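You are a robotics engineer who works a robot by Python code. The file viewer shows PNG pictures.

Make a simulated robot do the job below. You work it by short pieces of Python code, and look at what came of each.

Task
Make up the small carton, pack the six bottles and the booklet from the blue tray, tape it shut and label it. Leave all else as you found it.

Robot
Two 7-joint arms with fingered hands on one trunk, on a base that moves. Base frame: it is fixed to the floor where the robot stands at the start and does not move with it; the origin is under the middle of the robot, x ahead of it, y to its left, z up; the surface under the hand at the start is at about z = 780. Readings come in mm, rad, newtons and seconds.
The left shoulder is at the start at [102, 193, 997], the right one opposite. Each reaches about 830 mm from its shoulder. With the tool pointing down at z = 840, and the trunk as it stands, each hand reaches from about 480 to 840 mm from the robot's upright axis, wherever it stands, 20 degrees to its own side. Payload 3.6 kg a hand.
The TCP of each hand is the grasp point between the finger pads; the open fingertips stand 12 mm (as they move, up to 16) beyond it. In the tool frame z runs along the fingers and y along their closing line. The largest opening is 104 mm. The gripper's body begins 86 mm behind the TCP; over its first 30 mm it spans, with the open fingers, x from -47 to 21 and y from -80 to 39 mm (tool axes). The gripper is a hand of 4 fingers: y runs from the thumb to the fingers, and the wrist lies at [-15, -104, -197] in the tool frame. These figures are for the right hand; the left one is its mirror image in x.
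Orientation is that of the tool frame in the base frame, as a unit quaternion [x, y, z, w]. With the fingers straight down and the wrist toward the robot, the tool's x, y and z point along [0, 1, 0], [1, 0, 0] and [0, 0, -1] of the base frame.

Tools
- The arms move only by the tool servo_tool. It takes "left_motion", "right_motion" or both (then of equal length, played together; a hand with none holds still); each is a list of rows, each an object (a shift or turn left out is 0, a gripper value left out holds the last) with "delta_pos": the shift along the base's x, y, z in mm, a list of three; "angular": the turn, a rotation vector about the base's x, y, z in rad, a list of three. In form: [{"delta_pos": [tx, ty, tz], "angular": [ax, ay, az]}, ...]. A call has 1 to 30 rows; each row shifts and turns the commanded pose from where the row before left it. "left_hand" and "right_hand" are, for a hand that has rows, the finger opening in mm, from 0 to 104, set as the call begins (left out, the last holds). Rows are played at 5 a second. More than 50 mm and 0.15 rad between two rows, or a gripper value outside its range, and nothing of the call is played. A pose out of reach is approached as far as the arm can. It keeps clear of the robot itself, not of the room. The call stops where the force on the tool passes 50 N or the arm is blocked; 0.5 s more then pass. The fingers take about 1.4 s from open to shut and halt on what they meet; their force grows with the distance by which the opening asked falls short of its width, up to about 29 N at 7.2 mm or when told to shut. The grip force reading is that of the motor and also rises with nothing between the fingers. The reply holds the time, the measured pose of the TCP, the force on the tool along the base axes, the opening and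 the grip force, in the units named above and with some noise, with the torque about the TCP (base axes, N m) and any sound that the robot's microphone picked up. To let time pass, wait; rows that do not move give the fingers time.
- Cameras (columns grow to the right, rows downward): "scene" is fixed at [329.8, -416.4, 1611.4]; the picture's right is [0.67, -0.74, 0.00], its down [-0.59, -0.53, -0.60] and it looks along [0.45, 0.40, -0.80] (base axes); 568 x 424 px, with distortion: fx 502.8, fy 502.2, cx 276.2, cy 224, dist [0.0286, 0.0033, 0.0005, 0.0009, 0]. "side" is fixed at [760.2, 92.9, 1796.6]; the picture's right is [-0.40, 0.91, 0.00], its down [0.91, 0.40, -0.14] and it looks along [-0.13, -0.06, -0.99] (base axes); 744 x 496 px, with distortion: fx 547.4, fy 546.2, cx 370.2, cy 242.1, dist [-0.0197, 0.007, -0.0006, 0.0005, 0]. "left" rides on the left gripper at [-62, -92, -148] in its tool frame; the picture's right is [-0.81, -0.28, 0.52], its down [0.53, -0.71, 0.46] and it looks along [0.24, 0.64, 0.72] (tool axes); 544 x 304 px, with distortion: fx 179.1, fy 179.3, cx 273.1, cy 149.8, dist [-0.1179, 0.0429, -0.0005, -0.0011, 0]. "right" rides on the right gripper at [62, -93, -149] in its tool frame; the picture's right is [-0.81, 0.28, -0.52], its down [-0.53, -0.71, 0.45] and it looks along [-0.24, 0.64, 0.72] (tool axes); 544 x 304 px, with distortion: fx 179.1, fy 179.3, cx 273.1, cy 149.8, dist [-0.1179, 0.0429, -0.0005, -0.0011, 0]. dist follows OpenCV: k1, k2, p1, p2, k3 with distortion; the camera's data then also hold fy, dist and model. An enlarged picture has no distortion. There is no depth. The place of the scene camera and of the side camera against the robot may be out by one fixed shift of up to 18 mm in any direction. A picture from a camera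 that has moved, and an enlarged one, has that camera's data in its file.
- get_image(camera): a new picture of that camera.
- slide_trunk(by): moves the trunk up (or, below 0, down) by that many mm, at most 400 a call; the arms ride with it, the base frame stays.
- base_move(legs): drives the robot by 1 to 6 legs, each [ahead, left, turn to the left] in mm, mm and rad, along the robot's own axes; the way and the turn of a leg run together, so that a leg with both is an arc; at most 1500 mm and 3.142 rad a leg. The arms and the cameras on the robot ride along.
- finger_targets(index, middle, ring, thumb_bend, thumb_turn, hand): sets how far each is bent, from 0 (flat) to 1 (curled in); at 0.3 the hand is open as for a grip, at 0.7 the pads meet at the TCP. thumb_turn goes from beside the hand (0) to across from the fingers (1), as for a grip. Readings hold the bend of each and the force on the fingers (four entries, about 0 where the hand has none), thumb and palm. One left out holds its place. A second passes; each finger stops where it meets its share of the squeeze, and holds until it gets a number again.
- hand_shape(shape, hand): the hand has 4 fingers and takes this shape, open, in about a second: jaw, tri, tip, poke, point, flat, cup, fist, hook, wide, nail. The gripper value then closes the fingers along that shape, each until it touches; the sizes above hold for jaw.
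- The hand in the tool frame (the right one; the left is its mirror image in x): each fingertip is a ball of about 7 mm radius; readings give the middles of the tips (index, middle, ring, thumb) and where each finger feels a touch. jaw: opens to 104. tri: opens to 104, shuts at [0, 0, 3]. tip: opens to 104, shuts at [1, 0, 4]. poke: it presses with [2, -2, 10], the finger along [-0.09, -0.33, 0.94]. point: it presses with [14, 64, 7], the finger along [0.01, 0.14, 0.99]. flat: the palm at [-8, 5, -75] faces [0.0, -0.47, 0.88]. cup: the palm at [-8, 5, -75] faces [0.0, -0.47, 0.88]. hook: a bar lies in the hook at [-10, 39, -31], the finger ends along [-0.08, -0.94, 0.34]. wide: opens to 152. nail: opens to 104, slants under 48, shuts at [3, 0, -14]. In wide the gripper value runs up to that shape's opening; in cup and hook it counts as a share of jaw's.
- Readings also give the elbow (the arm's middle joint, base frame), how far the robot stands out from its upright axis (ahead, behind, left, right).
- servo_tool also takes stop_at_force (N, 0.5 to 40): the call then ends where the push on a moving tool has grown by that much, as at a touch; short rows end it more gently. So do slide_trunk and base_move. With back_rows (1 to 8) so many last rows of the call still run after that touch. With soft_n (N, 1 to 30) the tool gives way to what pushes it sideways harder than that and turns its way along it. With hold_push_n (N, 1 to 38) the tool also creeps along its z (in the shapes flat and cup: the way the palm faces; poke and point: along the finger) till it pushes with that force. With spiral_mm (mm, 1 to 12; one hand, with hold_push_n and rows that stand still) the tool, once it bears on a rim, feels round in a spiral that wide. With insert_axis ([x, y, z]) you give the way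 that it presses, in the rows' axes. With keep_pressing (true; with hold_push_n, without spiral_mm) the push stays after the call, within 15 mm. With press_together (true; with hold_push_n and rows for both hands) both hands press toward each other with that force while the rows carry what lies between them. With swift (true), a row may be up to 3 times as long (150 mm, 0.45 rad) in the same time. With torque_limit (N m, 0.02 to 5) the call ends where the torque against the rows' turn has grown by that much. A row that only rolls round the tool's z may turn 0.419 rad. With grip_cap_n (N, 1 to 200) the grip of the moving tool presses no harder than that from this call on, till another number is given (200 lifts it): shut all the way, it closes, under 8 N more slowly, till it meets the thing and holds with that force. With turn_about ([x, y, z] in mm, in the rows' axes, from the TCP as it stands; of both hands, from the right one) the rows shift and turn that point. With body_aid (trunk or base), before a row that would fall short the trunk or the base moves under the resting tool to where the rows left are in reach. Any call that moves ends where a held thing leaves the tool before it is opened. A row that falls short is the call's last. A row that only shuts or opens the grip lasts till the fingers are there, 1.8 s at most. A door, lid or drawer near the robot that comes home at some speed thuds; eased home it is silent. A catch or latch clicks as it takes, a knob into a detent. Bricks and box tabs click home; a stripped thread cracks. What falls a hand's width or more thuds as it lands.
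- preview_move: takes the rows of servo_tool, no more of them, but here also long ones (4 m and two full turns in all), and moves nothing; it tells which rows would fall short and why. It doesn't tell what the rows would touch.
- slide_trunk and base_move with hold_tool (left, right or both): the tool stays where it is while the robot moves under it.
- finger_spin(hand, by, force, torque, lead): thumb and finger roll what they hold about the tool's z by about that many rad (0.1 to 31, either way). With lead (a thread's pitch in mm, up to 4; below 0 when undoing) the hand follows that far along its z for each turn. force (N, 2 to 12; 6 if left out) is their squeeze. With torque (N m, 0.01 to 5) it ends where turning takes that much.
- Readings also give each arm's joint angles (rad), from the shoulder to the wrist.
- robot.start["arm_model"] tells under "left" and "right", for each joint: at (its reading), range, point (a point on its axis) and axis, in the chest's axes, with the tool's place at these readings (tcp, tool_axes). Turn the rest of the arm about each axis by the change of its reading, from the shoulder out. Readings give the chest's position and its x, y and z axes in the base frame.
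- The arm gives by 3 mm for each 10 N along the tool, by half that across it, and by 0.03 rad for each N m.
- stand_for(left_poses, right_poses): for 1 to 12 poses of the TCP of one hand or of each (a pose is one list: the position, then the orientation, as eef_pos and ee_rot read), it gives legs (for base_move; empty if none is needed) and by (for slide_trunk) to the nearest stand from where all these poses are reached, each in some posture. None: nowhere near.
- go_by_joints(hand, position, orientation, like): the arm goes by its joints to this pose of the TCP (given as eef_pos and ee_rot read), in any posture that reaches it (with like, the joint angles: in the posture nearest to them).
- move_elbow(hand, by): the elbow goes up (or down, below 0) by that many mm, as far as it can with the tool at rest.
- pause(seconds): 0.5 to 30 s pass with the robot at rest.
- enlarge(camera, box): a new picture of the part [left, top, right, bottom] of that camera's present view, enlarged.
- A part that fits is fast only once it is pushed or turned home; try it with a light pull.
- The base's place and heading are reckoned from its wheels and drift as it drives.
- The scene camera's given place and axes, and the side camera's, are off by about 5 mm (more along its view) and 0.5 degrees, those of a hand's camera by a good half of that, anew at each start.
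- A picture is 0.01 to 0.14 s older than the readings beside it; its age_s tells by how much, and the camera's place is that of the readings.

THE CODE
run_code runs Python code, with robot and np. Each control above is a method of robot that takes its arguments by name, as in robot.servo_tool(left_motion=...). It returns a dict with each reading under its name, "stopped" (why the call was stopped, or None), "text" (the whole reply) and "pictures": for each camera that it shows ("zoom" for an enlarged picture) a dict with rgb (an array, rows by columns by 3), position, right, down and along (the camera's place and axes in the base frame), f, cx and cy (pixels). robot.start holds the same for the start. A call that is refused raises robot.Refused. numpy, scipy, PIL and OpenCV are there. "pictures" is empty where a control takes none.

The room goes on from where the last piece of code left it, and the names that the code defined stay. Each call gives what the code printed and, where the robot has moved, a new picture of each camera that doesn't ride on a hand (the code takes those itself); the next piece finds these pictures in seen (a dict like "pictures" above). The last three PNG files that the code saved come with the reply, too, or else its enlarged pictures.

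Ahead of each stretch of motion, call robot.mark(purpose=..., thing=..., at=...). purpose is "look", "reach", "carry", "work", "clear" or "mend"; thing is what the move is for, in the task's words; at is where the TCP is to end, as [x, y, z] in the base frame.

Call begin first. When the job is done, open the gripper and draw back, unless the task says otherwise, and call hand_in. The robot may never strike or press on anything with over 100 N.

Request:
begin()

```text
The code runs in /workdir/runs/start0.
t: 0.0
left_eef_pos: [461.6, 96.9, 1000.2]
left_ee_rot: [0.706, 0.708, 0.0, 0.0]
left_contact_force: [0.2, 1.0, -0.3]
left_wrist_torque: [-0.01, 0.0, 0.01]
left_finger_gap: 103.7
left_grasp_force: 0.1
left_shape: jaw
left_bend: [0.3, 0.3, 0.3, 0.3, 0.97]
left_finger forces: [0.0, 0.0, 0.0, 0.0, 0.0, 0.0]
left_fingertips: [[-6.2, 58.4, 1.9], [11.2, 58.9, 3.3], [27.3, 60.1, -0.4], [0.7, -59.0, 2.0]]
left_joint angles: [2.384, 0.649, -0.972, 2.162, 1.379, -2.011, 1.351]
left_elbow: [359.6, 365.2, 1051.9]
right_eef_pos: [480.8, -296.6, 897.8]
right_ee_rot: [0.707, 0.707, 0.001, 0.0]
right_contact_force: [-0.5, -0.5, -0.3]
right_wrist_torque: [0.0, -0.03, -0.04]
right_finger_gap: 103.6
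right_grasp_force: 0.1
right_shape: jaw
right_bend: [0.3, 0.3, 0.3, 0.3, 0.97]
right_finger forces: [0.0, 0.1, 0.0, 0.0, 0.1, 0.0]
right_fingertips: [[6.1, 58.2, 3.3], [-10.6, 58.6, 4.2], [-27.9, 59.3, 0.0], [0.5, -59.1, 1.8]]
right_joint angles: [1.431, 1.18, -0.246, 2.243, 1.196, -1.724, 0.714]
right_elbow: [210.1, -477.2, 927.7]
trunk travel left (down, up): [-225.0, 311.0]
robot x, y, heading: [0.2, -2.6, 0.002]
stands out: [557.0, 294.0, 436.0, 556.0]
chest position: [86.1, 0.6, 1008.2]
chest axes: [[0.7872, 0.0, -0.6166], [0.0, 1.0, 0.0], [0.6166, 0.0, 0.7872]]
at 0 s; pictures: scene, side
```

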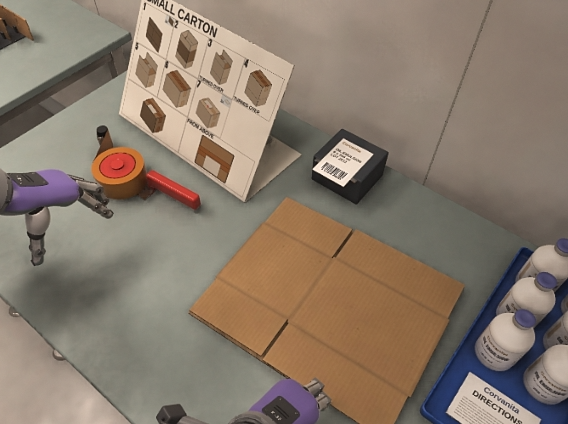

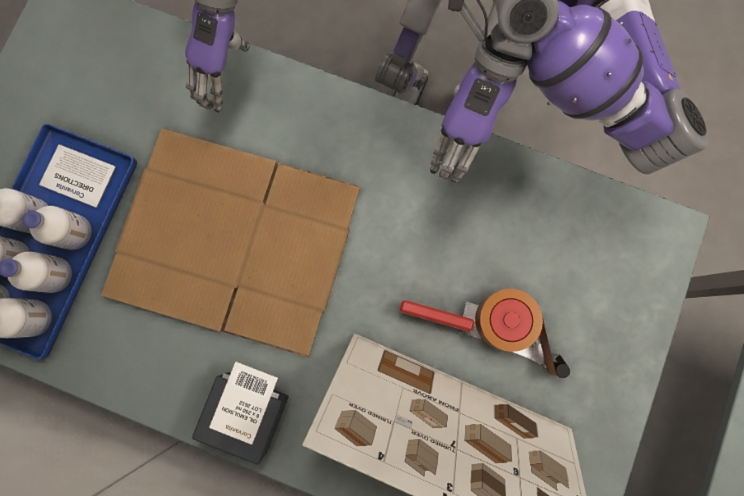

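```python
import numpy as np, cv2
from PIL import Image
print(robot.start.keys())
print(robot.start['arm_model'])
def save(p,name):
    Image.fromarray(p['rgb'].astype(np.uint8)).save(name)
r=robot.enlarge(camera='scene',box=[110,0,310,205]); p=r['pictures']['zoom']; save(p,'a.png'); print(p['rgb'].shape,{k:v for k,v in p.items() if k!='rgb'})
r=robot.enlarge(camera='side',box=[295,325,595,496]); save(r['pictures']['zoom'],'b.png')
r=robot.enlarge(camera='side',box=[385,270,595,400]); save(r['pictures']['zoom'],'c.png')
```

```text
dict_keys(['stopped', 'text', 't', 'left_eef_pos', 'left_ee_rot', 'left_contact_force', 'left_wrist_torque', 'left_finger_gap', 'left_grasp_force', 'left_shape', 'left_bend', 'left_finger forces', 'left_fingertips', 'left_joint angles', 'left_elbow', 'right_eef_pos', 'right_ee_rot', 'right_contact_force', 'right_wrist_torque', 'right_finger_gap', 'right_grasp_force', 'right_shape', 'right_bend', 'right_finger forces', 'right_fingertips', 'right_joint angles', 'right_elbow', 'trunk travel left (down, up)', 'robot x, y, heading', 'stands out', 'chest position', 'chest axes', 'pictures', 'arm_model'])
{'left': {'at': [2.38377, 0.64909, -0.97215, 2.16246, 1.37951, -2.0101, 1.35141], 'range': [[-1.15192, 2.96706], [-0.40143, 2.56563], [-2.56563, 2.56563], [0.03491, 2.51327], [-2.86234, 2.86234], [-2.00713, 2.00713], [-3.00197, 3.00197]], 'point': [[20.0, 124.6, 0.0], [20.0, 192.6, 0.0], [71.3, 249.2, 54.2], [188.9, 362.0, 202.4], [167.9, 284.5, 256.2], [97.4, 111.5, 314.9], [150.5, 111.5, 300.8]], 'axis': [[0.0, -1.0, 0.0], [-0.7263, 0.0, 0.6874], [-0.5476, -0.6045, -0.5786], [0.8342, -0.4489, -0.3205], [0.3602, 0.8834, -0.2998], [-0.2514, -0.2175, -0.9431], [-0.9663, 0.0, 0.2576]], 'slides': [False, False, False, False, False, False, False], 'tcp':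 [301.2, 96.5, 224.1], 'tool_axes': [[0.0, 1.0, 0.0], [0.7872, 0.0, 0.6167], [0.6167, 0.0, -0.7872]]}, 'right': {'at': [1.43152, 1.17949, -0.24522, 2.24257, 1.19468, -1.72351, 0.71384], 'range': [[-1.15192, 2.96706], [-0.40143, 2.56563], [-2.56563, 2.56563], [0.03491, 2.51327], [-2.86234, 2.86234], [-2.00713, 2.00713], [-3.00197, 3.00197]], 'point': [[20.0, -124.6, 0.0], [20.0, -192.6, 0.0], [55.4, -279.1, -5.0], [148.3, -478.3, 10.6], [167.4, -438.0, 96.3], [176.1, -311.2, 245.3], [229.3, -311.2, 231.2]], 'axis': [[0.0, -1.0, 0.0], [-0.1389, 0.0, -0.9903], [0.3777, -0.9244, -0.053], [-0.8543, -0.37, 0.365], [0.0444, 0.6478, 0.7605], [0.1678, -0.7553, 0.6335], [0.9666, -0.0002, -0.2563]], 'slides': [False, False, False, False, False, False, False], 'tcp': [380.1, -296.3, 154.7], 'tool_axes': [[0.0, 1.0, -0.0009], [0.7864, 0.0006, 0.6177], [0.6177, -0.0007, -0.7864]]}}
(421, 568, 3) {'position': array([ 329.8, -416.4, 1611.4]), 'right': array([ 0.6697, -0.7426,  0.    ]), 'down': array([-0.5922, -0.5341, -0.6033]), 'along': array([ 0.448 ,  0.4041, -0.7975]), 'f': 1037.9, 'cx': 420.2, 'cy': 460.4, 'age_s': 0.095}
at 0 s; pictures: a.png, b.png, c.png
```

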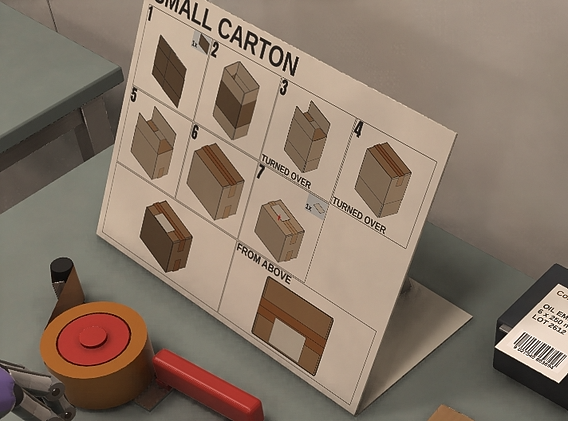

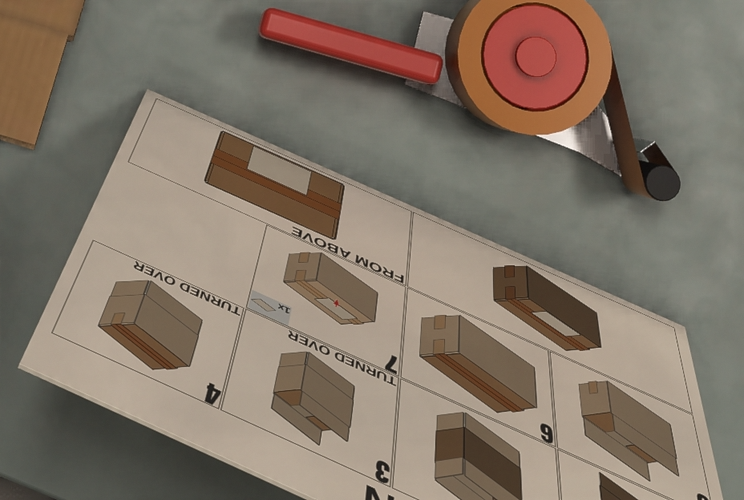

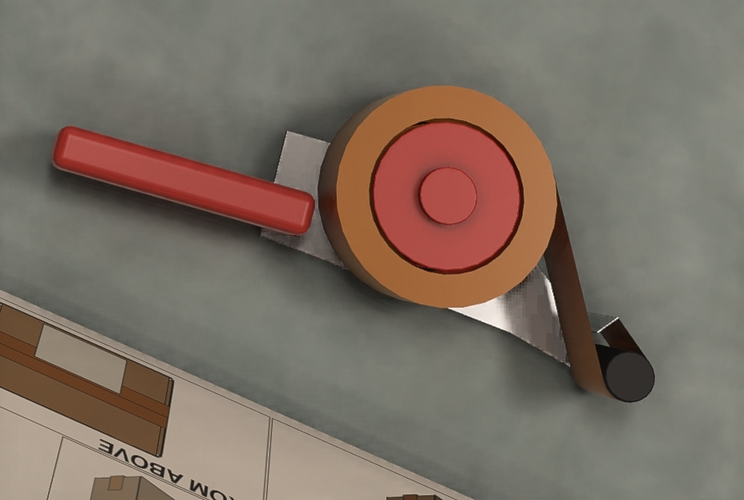

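```python
r=robot.enlarge(camera='scene',box=[130,0,240,100]); save(r['pictures']['zoom'],'a.png')
r=robot.enlarge(camera='scene',box=[185,35,295,135]); save(r['pictures']['zoom'],'b.png')
r=robot.enlarge(camera='scene',box=[125,85,260,195]); save(r['pictures']['zoom'],'c.png')
```

```text
at 0 s; pictures: a.png, b.png, c.png
```

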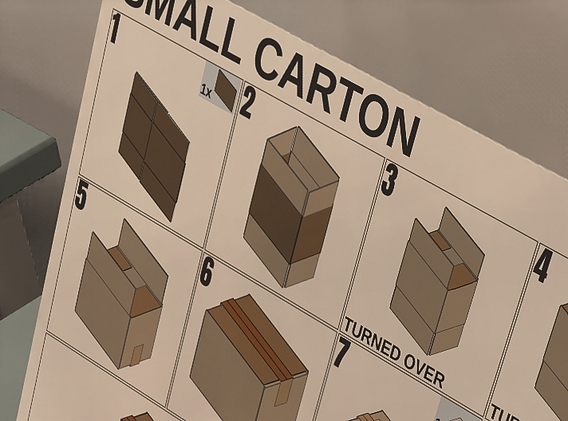

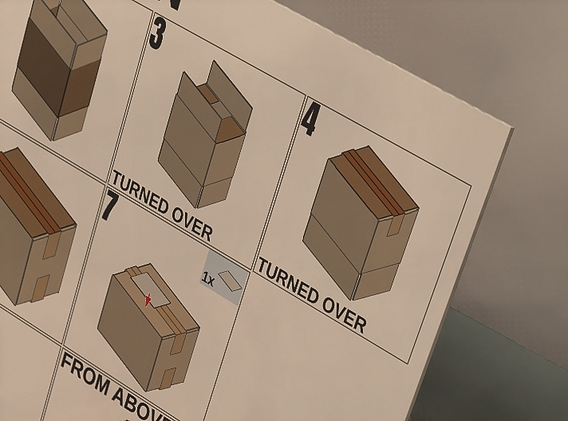

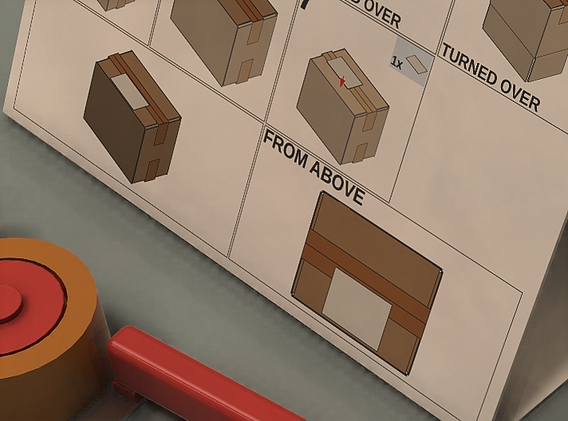

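```python
def ray(p,u,v):
    if 'dist' in p and p.get('dist') is not None:
        K=np.array([[p.get('fx',p['f']),0,p['cx']],[0,p.get('fy',p['f']),p['cy']],[0,0,1.]])
        x,y=cv2.undistortPoints(np.array([[[u,v]]],float),K,np.array(p['dist'],float))[0,0]
    else:
        x=(u-p['cx'])/p['f']; y=(v-p['cy'])/p['f']
    d=np.array(p['along'])+x*np.array(p['right'])+y*np.array(p['down'])
    return np.array(p['position'],float),d/np.linalg.norm(d)
def onz(p,u,v,z):
    o,d=ray(p,u,v); return o+d*(z-o[2])/d[2]
def proj(p,P):
    P=np.atleast_2d(np.array(P,float))-np.array(p['position'])
    c=np.stack([P@np.array(p['right']),P@np.array(p['down']),P@np.array(p['along'])],1)
    x=c[:,0]/c[:,2]; y=c[:,1]/c[:,2]
    if 'dist' in p and p.get('dist') is not None:
        k1,k2,p1,p2,k3=p['dist']; r2=x*x+y*y; k=1+k1*r2+k2*r2**2+k3*r2**3
        x,y=x*k+2*p1*x*y+p2*(r2+2*x*x), y*k+p1*(r2+2*y*y)+2*p2*x*y
    return np.stack([p['cx']+p['f']*x,p['cy']+p.get('fy',p['f'])*y],1)
def tri(*obs):
    A=np.zeros((3,3));b=np.zeros(3);rs=[]
    for p,u,v in obs:
        o,d=ray(p,u,v);M=np.eye(3)-np.outer(d,d);A+=M;b+=M@o;rs.append((o,M))
    X=np.linalg.solve(A,b)
    return X,[round(float(np.linalg.norm(M@(X-o))),1) for o,M in rs]
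np.set_printoptions(precision=1,suppress=True,linewidth=150)
S0=robot.start['pictures']['scene'];D0=robot.start['pictures']['side']
print({k:v for k,v in S0.items() if k!='rgb'});print({k:v for k,v in D0.items() if k!='rgb'})
def zoom(cam,box):
    return robot.enlarge(camera=cam,box=[int(b) for b in box])['pictures']['zoom']
# card plane
c1=tri((S0,245,201),(D0,356,334)); c2=tri((S0,118,114),(D0,574,428)); c3=tri((S0,294,65),(D0,304,445))
print(c1,c2,c3)
ex=c1[0]-c2[0]; W=np.linalg.norm(ex); ex/=W; ey=c1[0]-c3[0]; ey-=ex*(ey@ex); H=np.linalg.norm(ey); ey/=H
O=c2[0]-ey*H
sc=4.5
uu,vv=np.meshgrid(np.arange(int(W*sc))/sc,np.arange(int(H*sc))/sc)
P=O+uu.reshape(-1,1)*ex+vv.reshape(-1,1)*ey
out=np.zeros((uu.size,3),np.uint8)
for bx in range(110,300,70):
  for by in range(0,200,50):
    z=zoom('scene',[bx,by,bx+94,by+70]); q=proj(z,P).astype(np.float32); h,w=z['rgb'].shape[:2]
    m=(q[:,0]>1)&(q[:,0]<w-2)&(q[:,1]>1)&(q[:,1]<h-2)
    im=cv2.remap(z['rgb'].astype(np.uint8),q[:,0].reshape(uu.shape),q[:,1].reshape(uu.shape),cv2.INTER_CUBIC).reshape(-1,3)
    out[m]=im[m]
Image.fromarray(out.reshape(uu.shape+(3,))).save('a.png')
save(zoom('side',[0,110,260,380]),'b.png')
save(zoom('scene',[400,230,568,424]),'c.png')
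```

```text
{'position': array([ 329.8, -416.4, 1611.4]), 'right': array([ 0.7, -0.7,  0. ]), 'down': array([-0.6, -0.5, -0.6]), 'along': array([ 0.4,  0.4, -0.8]), 'f': 502.8, 'cx': 276.2, 'cy': 224.0, 'fy': 502.2, 'dist': array([0., 0., 0., 0., 0.]), 'model': 'radial', 'age_s': 0.095}
{'position': array([ 760.2,   92.9, 1796.6]), 'right': array([-0.4,  0.9,  0. ]), 'down': array([ 0.9,  0.4, -0.1]), 'along': array([-0.1, -0.1, -1. ]), 'f': 547.4, 'cx': 370.2, 'cy': 242.1, 'fy': 546.2, 'dist': array([-0.,  0., -0.,  0.,  0.]), 'model': 'radial', 'age_s': 0.055}
(array([790.1,  81.9, 799.3]), [3.8, 3.8]) (array([783.8, 503.1, 795.2]), [5.5, 5.5]) (array([ 939.2,   82.8, 1054.3]), [5.2, 5.2])
at 0 s; pictures: a.png, b.png, c.png
```

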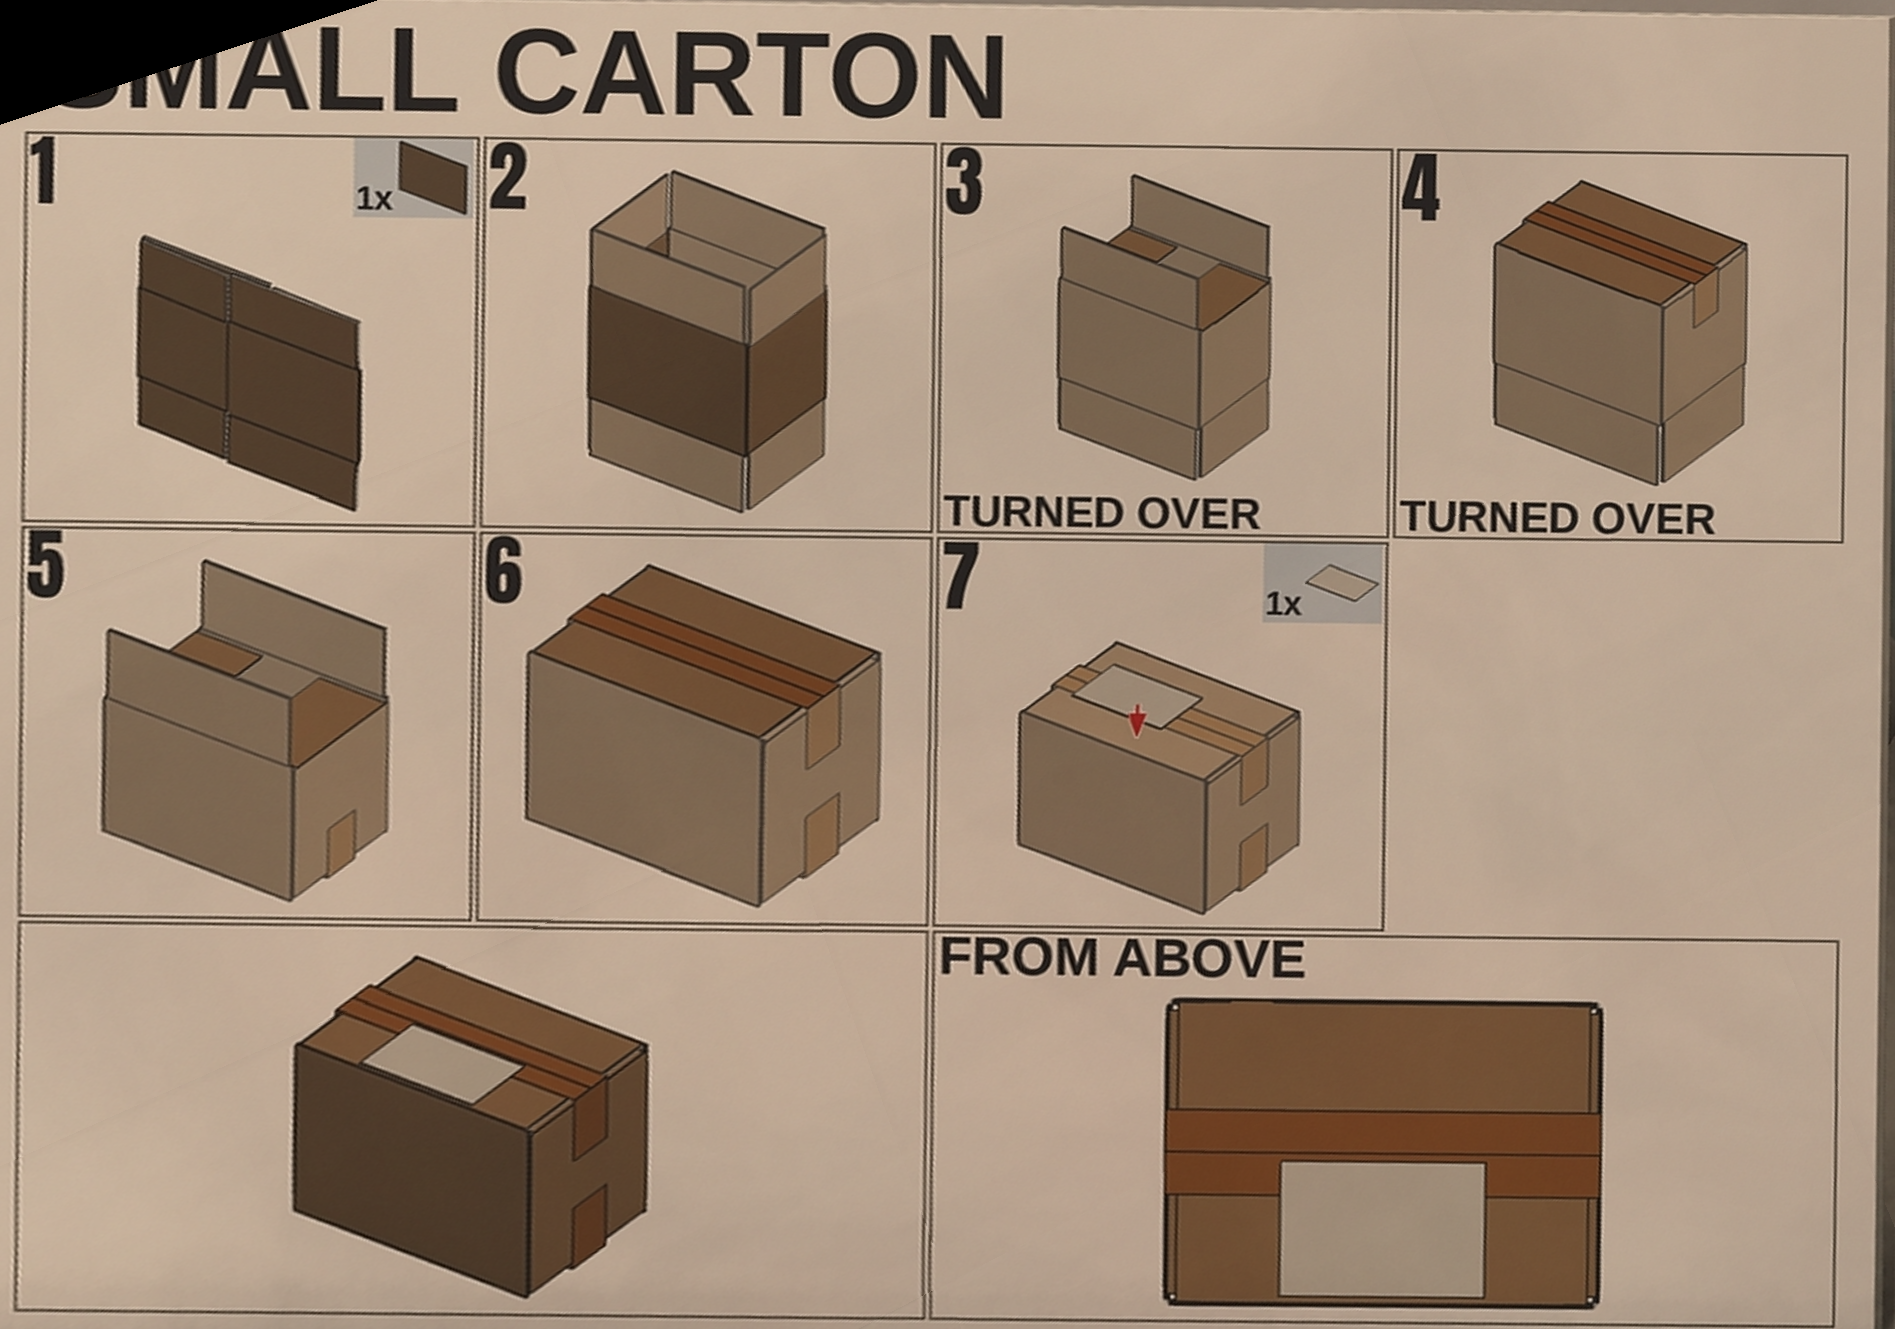

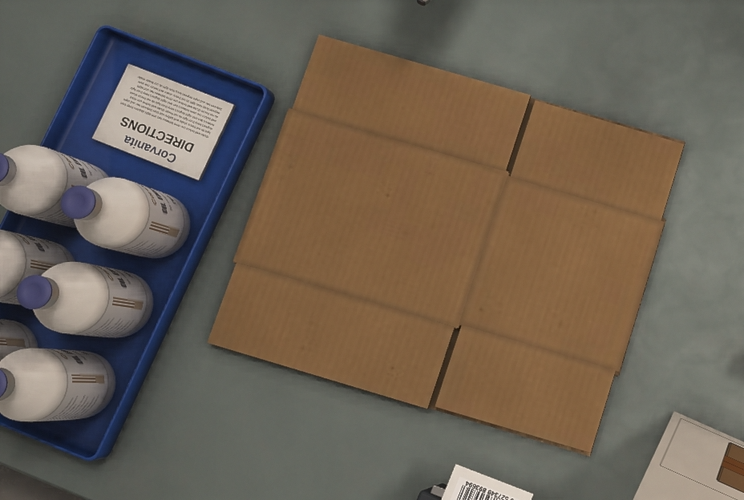

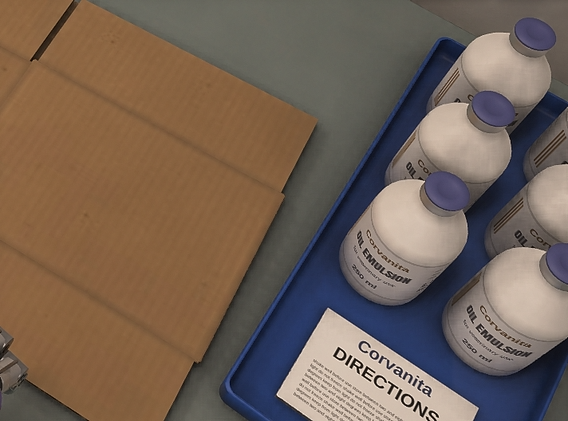

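```python
np.set_printoptions(precision=3,suppress=True,linewidth=150)
Z={}
Z['sc']=zoom('scene',[175,185,475,424]); save(Z['sc'],'a.png')
Z['sg']=zoom('scene',[80,115,215,215]); save(Z['sg'],'b.png')
Z['sl']=zoom('scene',[295,120,410,210]); save(Z['sl'],'c.png')
Z['dc']=zoom('side',[0,110,260,380]); Z['dg']=zoom('side',[385,270,595,400]); Z['dl']=zoom('side',[160,350,330,470])
```

```text
at 0 s; pictures: a.png, b.png, c.png
```

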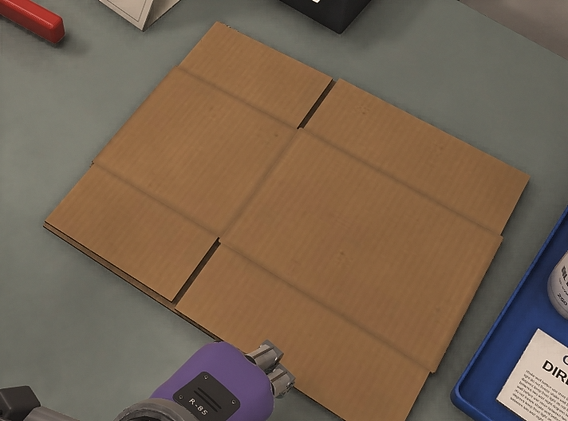

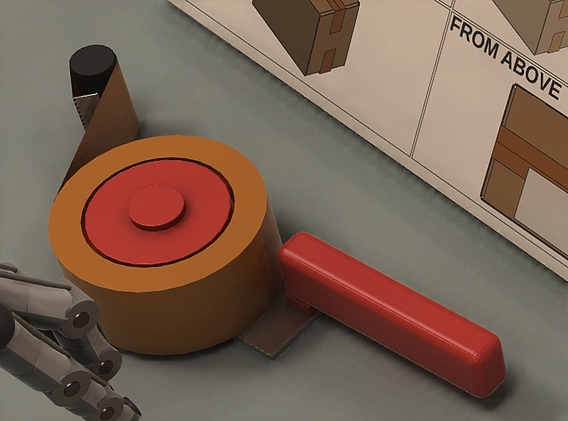

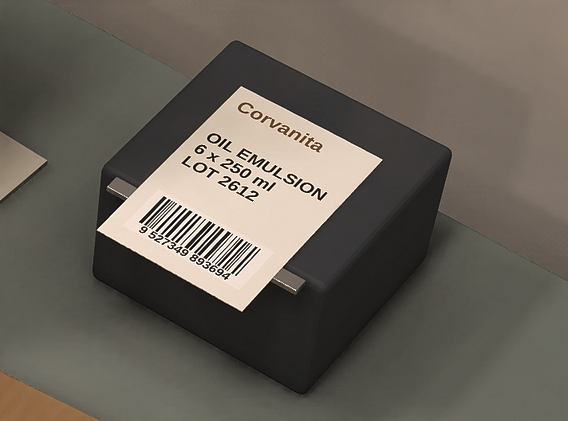

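```python
def img(cam):
    return robot.get_image(camera=cam)['pictures'][cam]
def big(p,name,s=2):
    Image.fromarray(p['rgb'].astype(np.uint8)).resize((int(p['rgb'].shape[1]*s),int(p['rgb'].shape[0]*s)),Image.LANCZOS).save(name)
L0=img('left');R0=img('right');big(L0,'a.png');big(R0,'b.png');save(Z['dl'],'c.png')
```

```text
at 0 s; pictures: a.png, b.png, c.png
```

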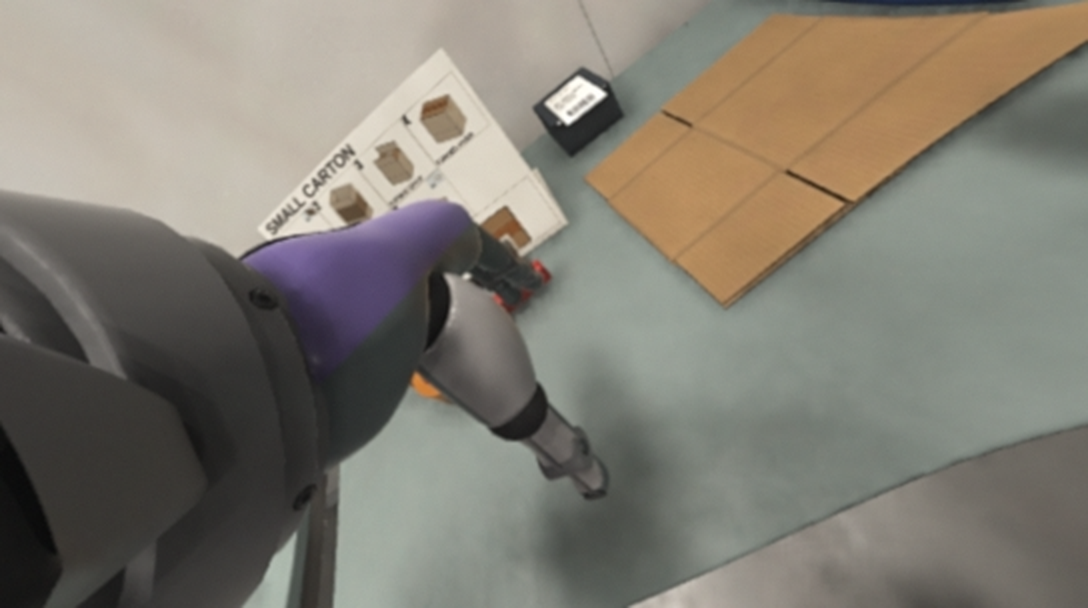

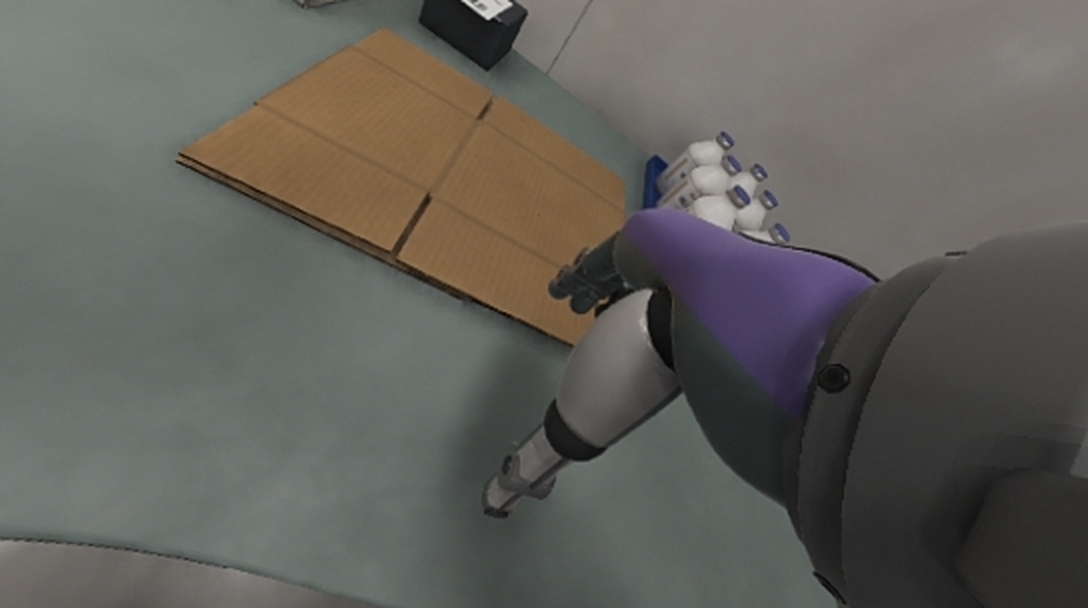

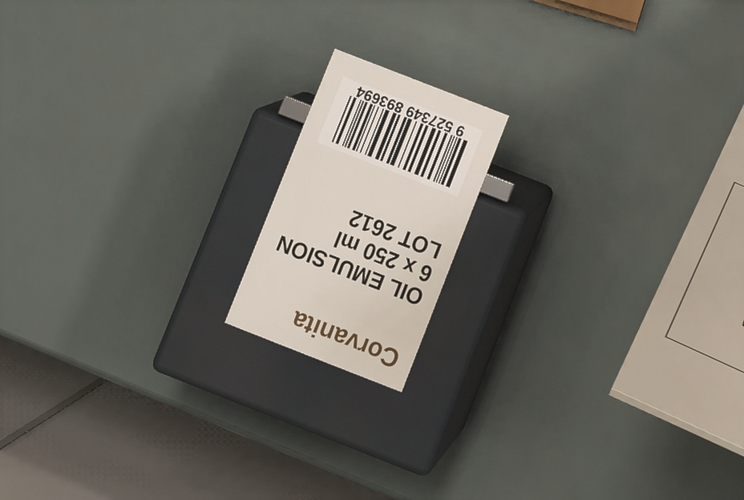

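```python
Z['lc']=zoom('left',[280,0,544,160]); Z['rc']=zoom('right',[80,0,330,180])
big(Z['lc'],'a.png');big(Z['rc'],'b.png')
Z['re']=zoom('right',[80,60,250,160]); big(Z['re'],'c.png')
for k in ['lc','rc']: print(Z[k]['rgb'].shape,{a:b for a,b in Z[k].items() if a!='rgb'})
print({a:b for a,b in L0.items() if a!='rgb'})
```

```text
(307, 544, 3) {'position': array([ 368.9,   34.6, 1149. ]), 'right': array([-0.276, -0.809, -0.519]), 'down': array([-0.712,  0.534, -0.455]), 'along': array([ 0.645,  0.244, -0.724]), 'f': 317.0, 'cx': 17.2, 'cy': 287.8, 'age_s': 0.035}
(307, 544, 3) {'position': array([ 387.2, -234.7, 1045.3]), 'right': array([ 0.276, -0.81 ,  0.518]), 'down': array([-0.712, -0.534, -0.456]), 'along': array([ 0.646, -0.243, -0.723]), 'f': 283.4, 'cx': 388.9, 'cy': 255.0, 'age_s': 0.043}
{'position': array([ 368.9,   34.6, 1149. ]), 'right': array([-0.276, -0.809, -0.519]), 'down': array([-0.712,  0.534, -0.455]), 'along': array([ 0.645,  0.244, -0.724]), 'f': 179.1, 'cx': 273.1, 'cy': 149.8, 'fy': 179.3, 'dist': array([-0.118,  0.043, -0.001, -0.001,  0.   ]), 'model': 'radial', 'age_s': 0.035}
at 0 s; pictures: a.png, b.png, c.png
```

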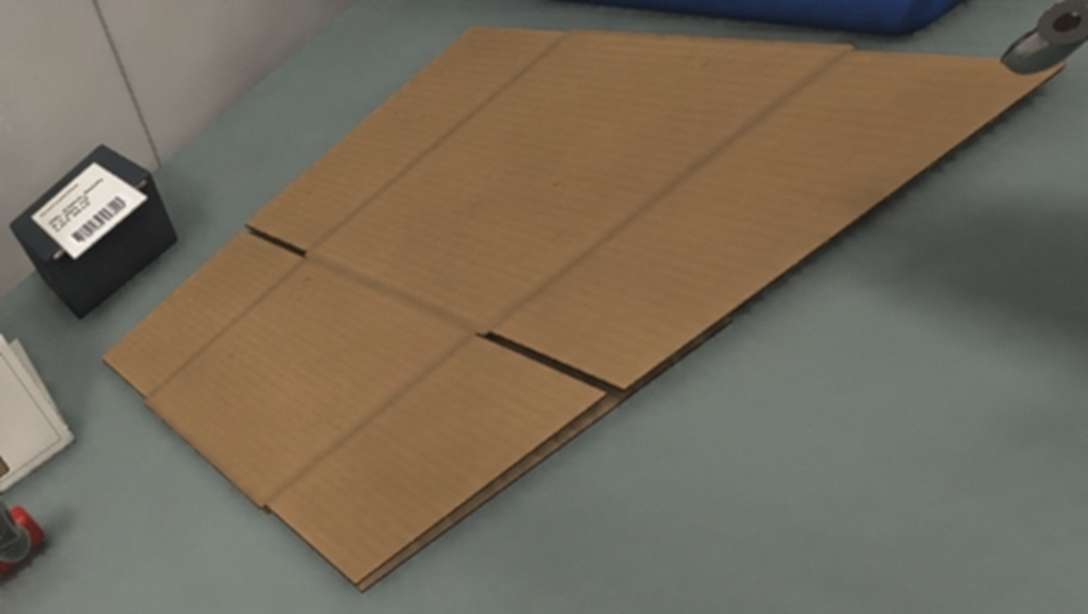

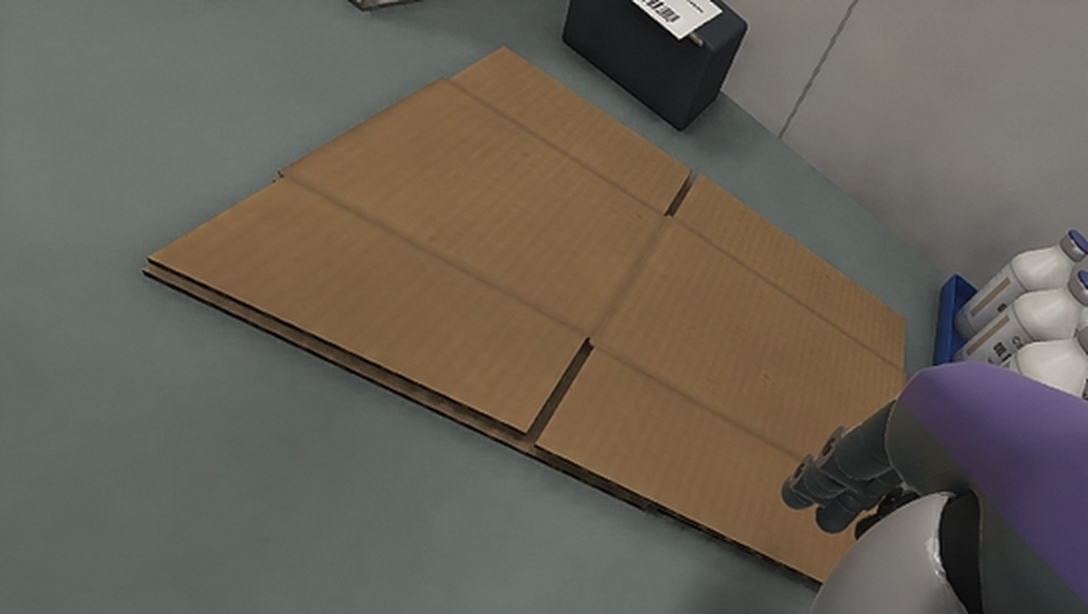

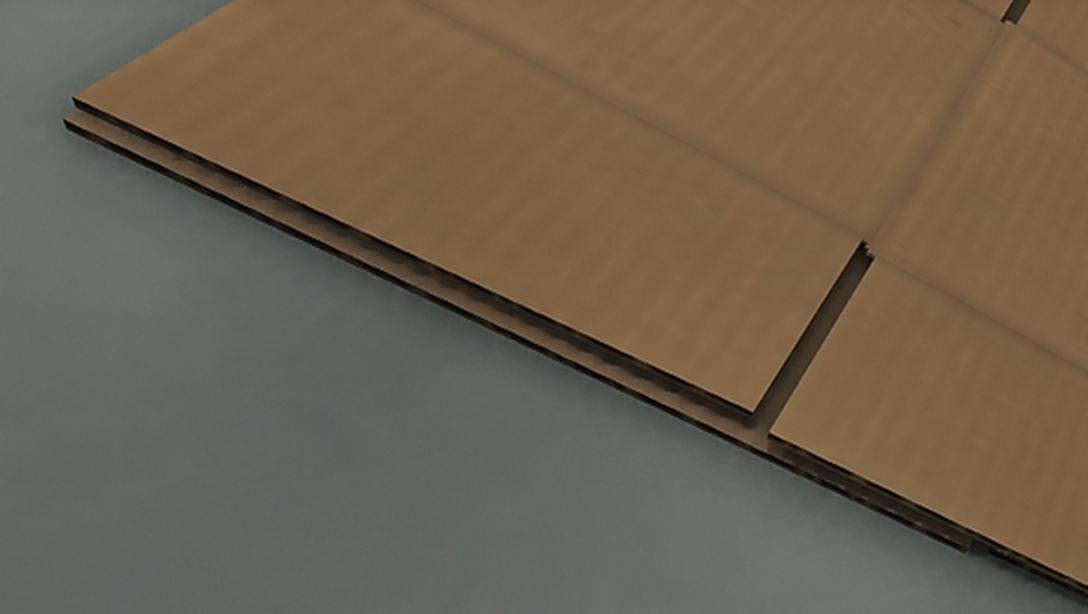

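```python
from scipy.optimize import least_squares
from scipy.spatial.transform import Rotation as Rot
OBS={
'NL':[('dc',684,143),('sc',45,221),('lc',178,291.5),('rc',74.5,129)],
'FL':[('dc',591,453),('sc',217,21),('lc',51.5,178.5),('rc',252,23)],
'FR':[('dc',210,342),('sc',530,177),('lc',236,14),('rc',452.5,159.5)],
'NR':[('dc',321,35),('lc',532,33)],
'nsl':[('dc',535,100),('sc',172,301),('lc',302.5,197.5),('rc',263,216.5)],
'nsr':[('dc',529,95),('sc',176,308),('lc',312,194),('rc',267.5,222.5)],
'nse':[('dc',509,174),('sc',219,239),('lc',242,167),('rc',295,170.5)],
'fse':[('dc',458,327),('sc',300,128),('lc',152.5,127),('rc',334,107.5)],
'fsl':[('dc',436,406),('sc',333,77),('rc',345.5,86),('lc',123.5,115)],
'bNL':[('dc',664,221),('sc',92,162),('lc',133,253),('rc',139.5,86.5)],
'bNR':[('dc',287,110),('sc',435,373),('lc',426,22.5)],
'bFR':[('dc',234,262),('sc',503,238),('lc',284,15.5)],
'bFL':[('dc',619,372),('sc',176,67),('lc',72.5,200.5),('rc',222,39)],
'lab1':[('dl',335,49),('sl',245,312),('lc',73.5,98.5),('rc',340,19.5)],
'lab2':[('dl',509,116),('sl',96,231),('lc',38,129)],
'lab3':[('dl',402,391),('sl',241,86),('lc',16,107.5)],
'lab4':[('dl',225,323),('sl',383,160),('lc',48,81.5)],
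}
camof={'d':'side','s':'scene','l':'left','r':'right'}
def corr(p,c):
    q=dict(p);R=Rot.from_rotvec(c[3:6]).as_matrix()
    q['position']=np.array(p['position'])+c[:3]
    for k in('right','down','along'): q[k]=R@np.array(p[k])
    return q
names=list(OBS)
X0=np.array([tri(*[(Z[k],u,v) for k,u,v in OBS[n]])[0] for n in names])
cams=['side','scene','left','right']
def res(x):
    C={c:x[6*i:6*i+6] for i,c in enumerate(cams)}; sh=x[24:27]; X=x[27:].reshape(-1,3); r=[]
    for n,P in zip(names,X):
        for k,u,v in OBS[n]:
            r+=list((proj(corr(Z[k],C[camof[k[0]]]),P)[0]-[u,v])/(0.8 if k[1]!='l' else 2))
    for c in cams:
        if c in('side','scene'): r+=list((C[c][:3]-sh)/4)+list(C[c][3:]/0.006)
        else: r+=list(C[c][:3]/2)+list(C[c][3:]/0.004)
    r+=list(sh/9)
    return np.array(r)
s=least_squares(res,np.r_[np.zeros(27),X0.ravel()],x_scale='jac')
CC={c:s.x[6*i:6*i+6] for i,c in enumerate(cams)}
print(CC,s.x[24:27],np.sqrt(np.mean(s.fun**2)))
PT=dict(zip(names,s.x[27:].reshape(-1,3)))
for n in names: print(n,PT[n].round(1))
d=lambda a,b:round(np.linalg.norm(PT[a]-PT[b]),1)
print(d('NL','FL'),d('NL','NR'),d('nse','fse'),d('bNL','nse'),d('bNR','nse'),d('lab1','lab2'),d('lab2','lab3'))
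```

```text
{'side': array([ -0.054,  -2.081, -14.593,   0.002,  -0.002,   0.001]), 'scene': array([ 1.449, -5.446, -6.01 , -0.002, -0.002, -0.008]), 'left': array([-3.134,  0.686,  0.945, -0.   ,  0.002, -0.002]), 'right': array([ 3.102, -0.517, -0.482,  0.002, -0.002,  0.001])} [ 0.635 -3.425 -9.376] 0.6084382704494833
NL [545.3 -24.3 787.6]
FL [863.7  18.5 787.4]
FR [ 918.1 -369.   791.7]
NR [ 592.8 -411.2  792.6]
nsl [ 567.  -180.6  791.6]
nsr [ 564.3 -188.1  791.7]
nse [ 646.1 -172.6  792.2]
fse [ 805.6 -151.5  793.2]
fsl [ 883.6 -138.4  792.7]
bNL [626.  -10.6 787.3]
bNR [ 677.2 -406.8  791. ]
bFR [ 838.5 -383.6  790.4]
bFL [781.7  10.5 785.7]
lab1 [915.7 -84.4 854.7]
lab2 [910.7  -8.5 854.7]
lab3 [1023.1   -1.9  857.7]
lab4 [1028.7  -77.3  855.5]
321.3 389.8 160.9 163.3 236.3 76.1 112.6
at 0 s; pictures: none, as the robot has not moved
```

```python
def fix(p,cam): return corr(p,CC[cam])
Z['dg2']=zoom('side',[490,310,614,393]); save(Z['dg2'],'a.png')
Z['sg2']=zoom('scene',[70,115,165,186]); big(Z['sg2'],'b.png',1.5)
Z['re2']=zoom('right',[80,70,170,121]); big(Z['re2'],'c.png',1.5)
```

```text
at 0 s; pictures: a.png, b.png, c.png
```

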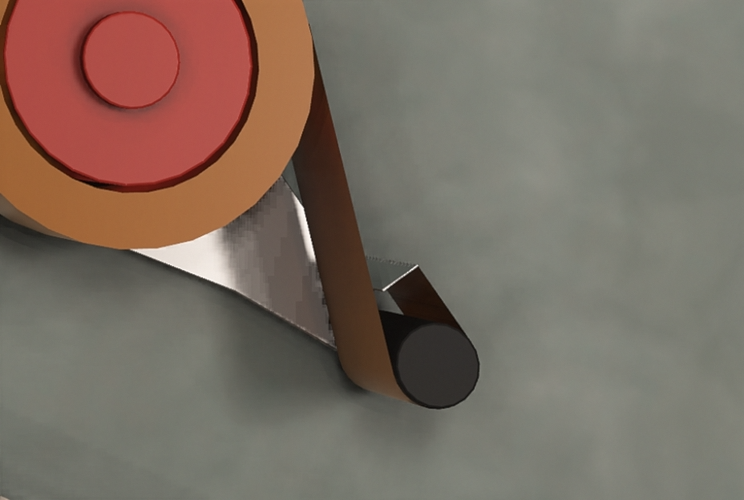

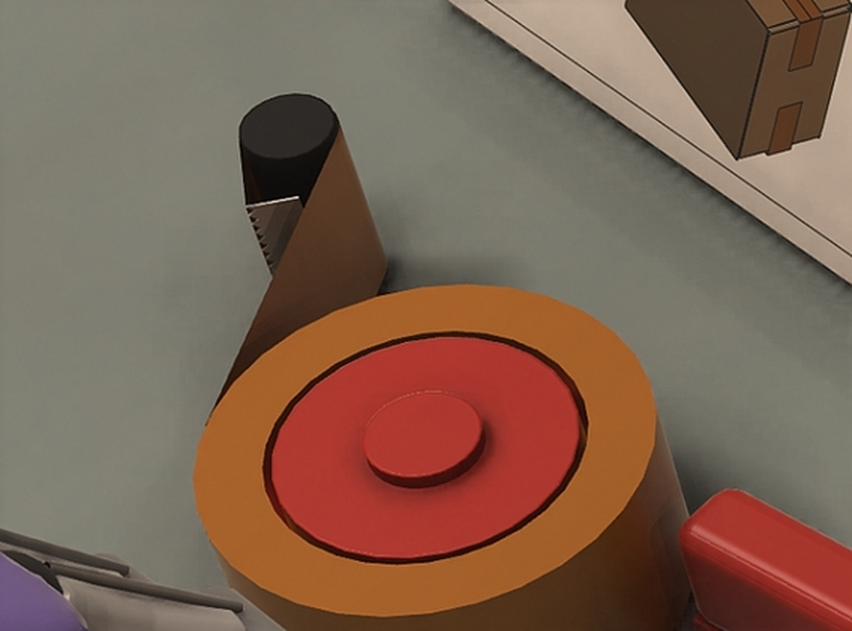

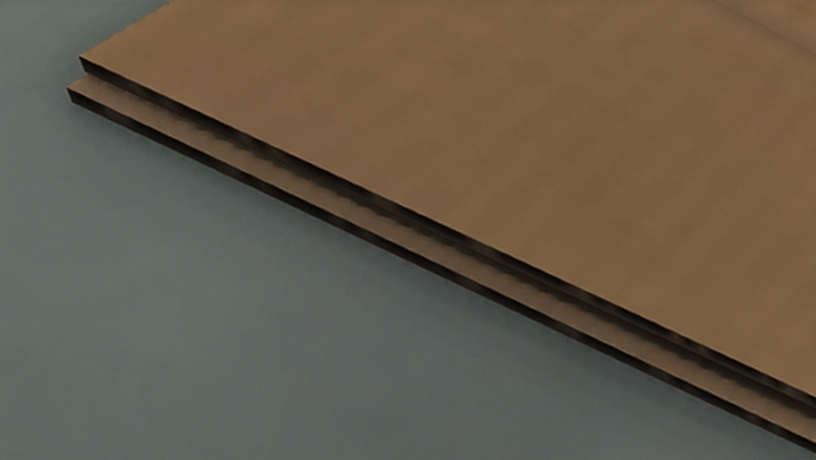

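```python
def F(k): return fix(Z[k],camof[k[0]])
def T(*o):
    X,e=tri(*[(F(k),u,v) for k,u,v in o]); return X.round(1),e
print('roller top',T(('dg2',438,365),('sg2',288/1.5,126/1.5)))
print('hub top',T(('dg2',131,59),('sg2',423/1.5,434/1.5)))
print('blade tip top',T(('dg2',418,266),('sg2',247/1.5,206/1.5)))
print('blade root top',T(('dg2',385,290),('sg2',299/1.5,197/1.5)))
print('handle end top',T(('dg',62,146),('sg',491,348)))
print('handle front top',T(('dg',308,211),('sg',294,242)))
print('plate corner',T(('dg',287,131),('sg',272,357)))
for n,(u,v),z in [('rollL',(336,195),835),('rollR',(557,195),835),('h1',(180,154),825),('h2',(170,196),825),('rl',(605,376),838),('rr',(655,376),838),('pl2',(261,235),783)]:
    print(n,onz(F('dg'),u,v,z).round(1))
print('handle bottom end', onz(F('sg'),488,399,790).round(1), onz(F('sg'),488,399,780).round(1))
def plan(p,z,x0=300,x1=1120,y0=-760,y1=760,s=1.0,grid=100):
    yy,xx=np.meshgrid(np.arange(y1,y0,-1/s),np.arange(x1,x0,-1/s))
    q=proj(p,np.stack([xx.ravel(),yy.ravel(),np.full(xx.size,z)],1)).astype(np.float32)
    im=cv2.remap(p['rgb'].astype(np.uint8),q[:,0].reshape(xx.shape),q[:,1].reshape(xx.shape),cv2.INTER_CUBIC)
    for x in range(int(np.ceil(x0/grid))*grid,x1,grid):
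        v=int((x1-x)*s); cv2.line(im,(0,v),(im.shape[1],v),(255,255,0),1); cv2.putText(im,str(x),(2,v-2),0,0.45,(255,255,255),1)
    for y in range(int(np.ceil(y0/grid))*grid,y1,grid):
        u=int((y1-y)*s); cv2.line(im,(u,0),(u,im.shape[0]),(255,255,0),1); cv2.putText(im,str(y),(u+2,12),0,0.45,(255,255,255),1)
    return im
Image.fromarray(plan(fix(D0,'side'),780)).save('a.png')
Image.fromarray(plan(fix(S0,'scene'),780)).save('b.png')
```

```text
roller top (array([707.2, 426.1, 838.2]), [0.9, 0.9])
hub top (array([663. , 314.3, 839.4]), [0.7, 0.7])
blade tip top (array([683.6, 411.6, 836.7]), [0.9, 0.9])
blade root top (array([693.9, 405.2, 836.5]), [0.6, 0.6])
handle end top (array([717.1, 134. , 824.1]), [0.6, 0.6])
handle front top (array([697.6, 256.4, 826.7]), [0.7, 0.7])
plate corner (array([660.4, 239.4, 784.2]), [0.8, 0.8])
rollL [685.  264.9 835. ]
rollR [641.5 363.1 835. ]
h1 [696.8 189.  825. ]
h2 [717.6 192.4 825. ]
rl [712.4 414.5 838. ]
rr [702.8 436.4 838. ]
pl2 [715.1 247.1 783. ]
handle bottom end [711.  134.8 790. ] [715.6 141.6 780. ]
at 0 s; pictures: a.png, b.png
```

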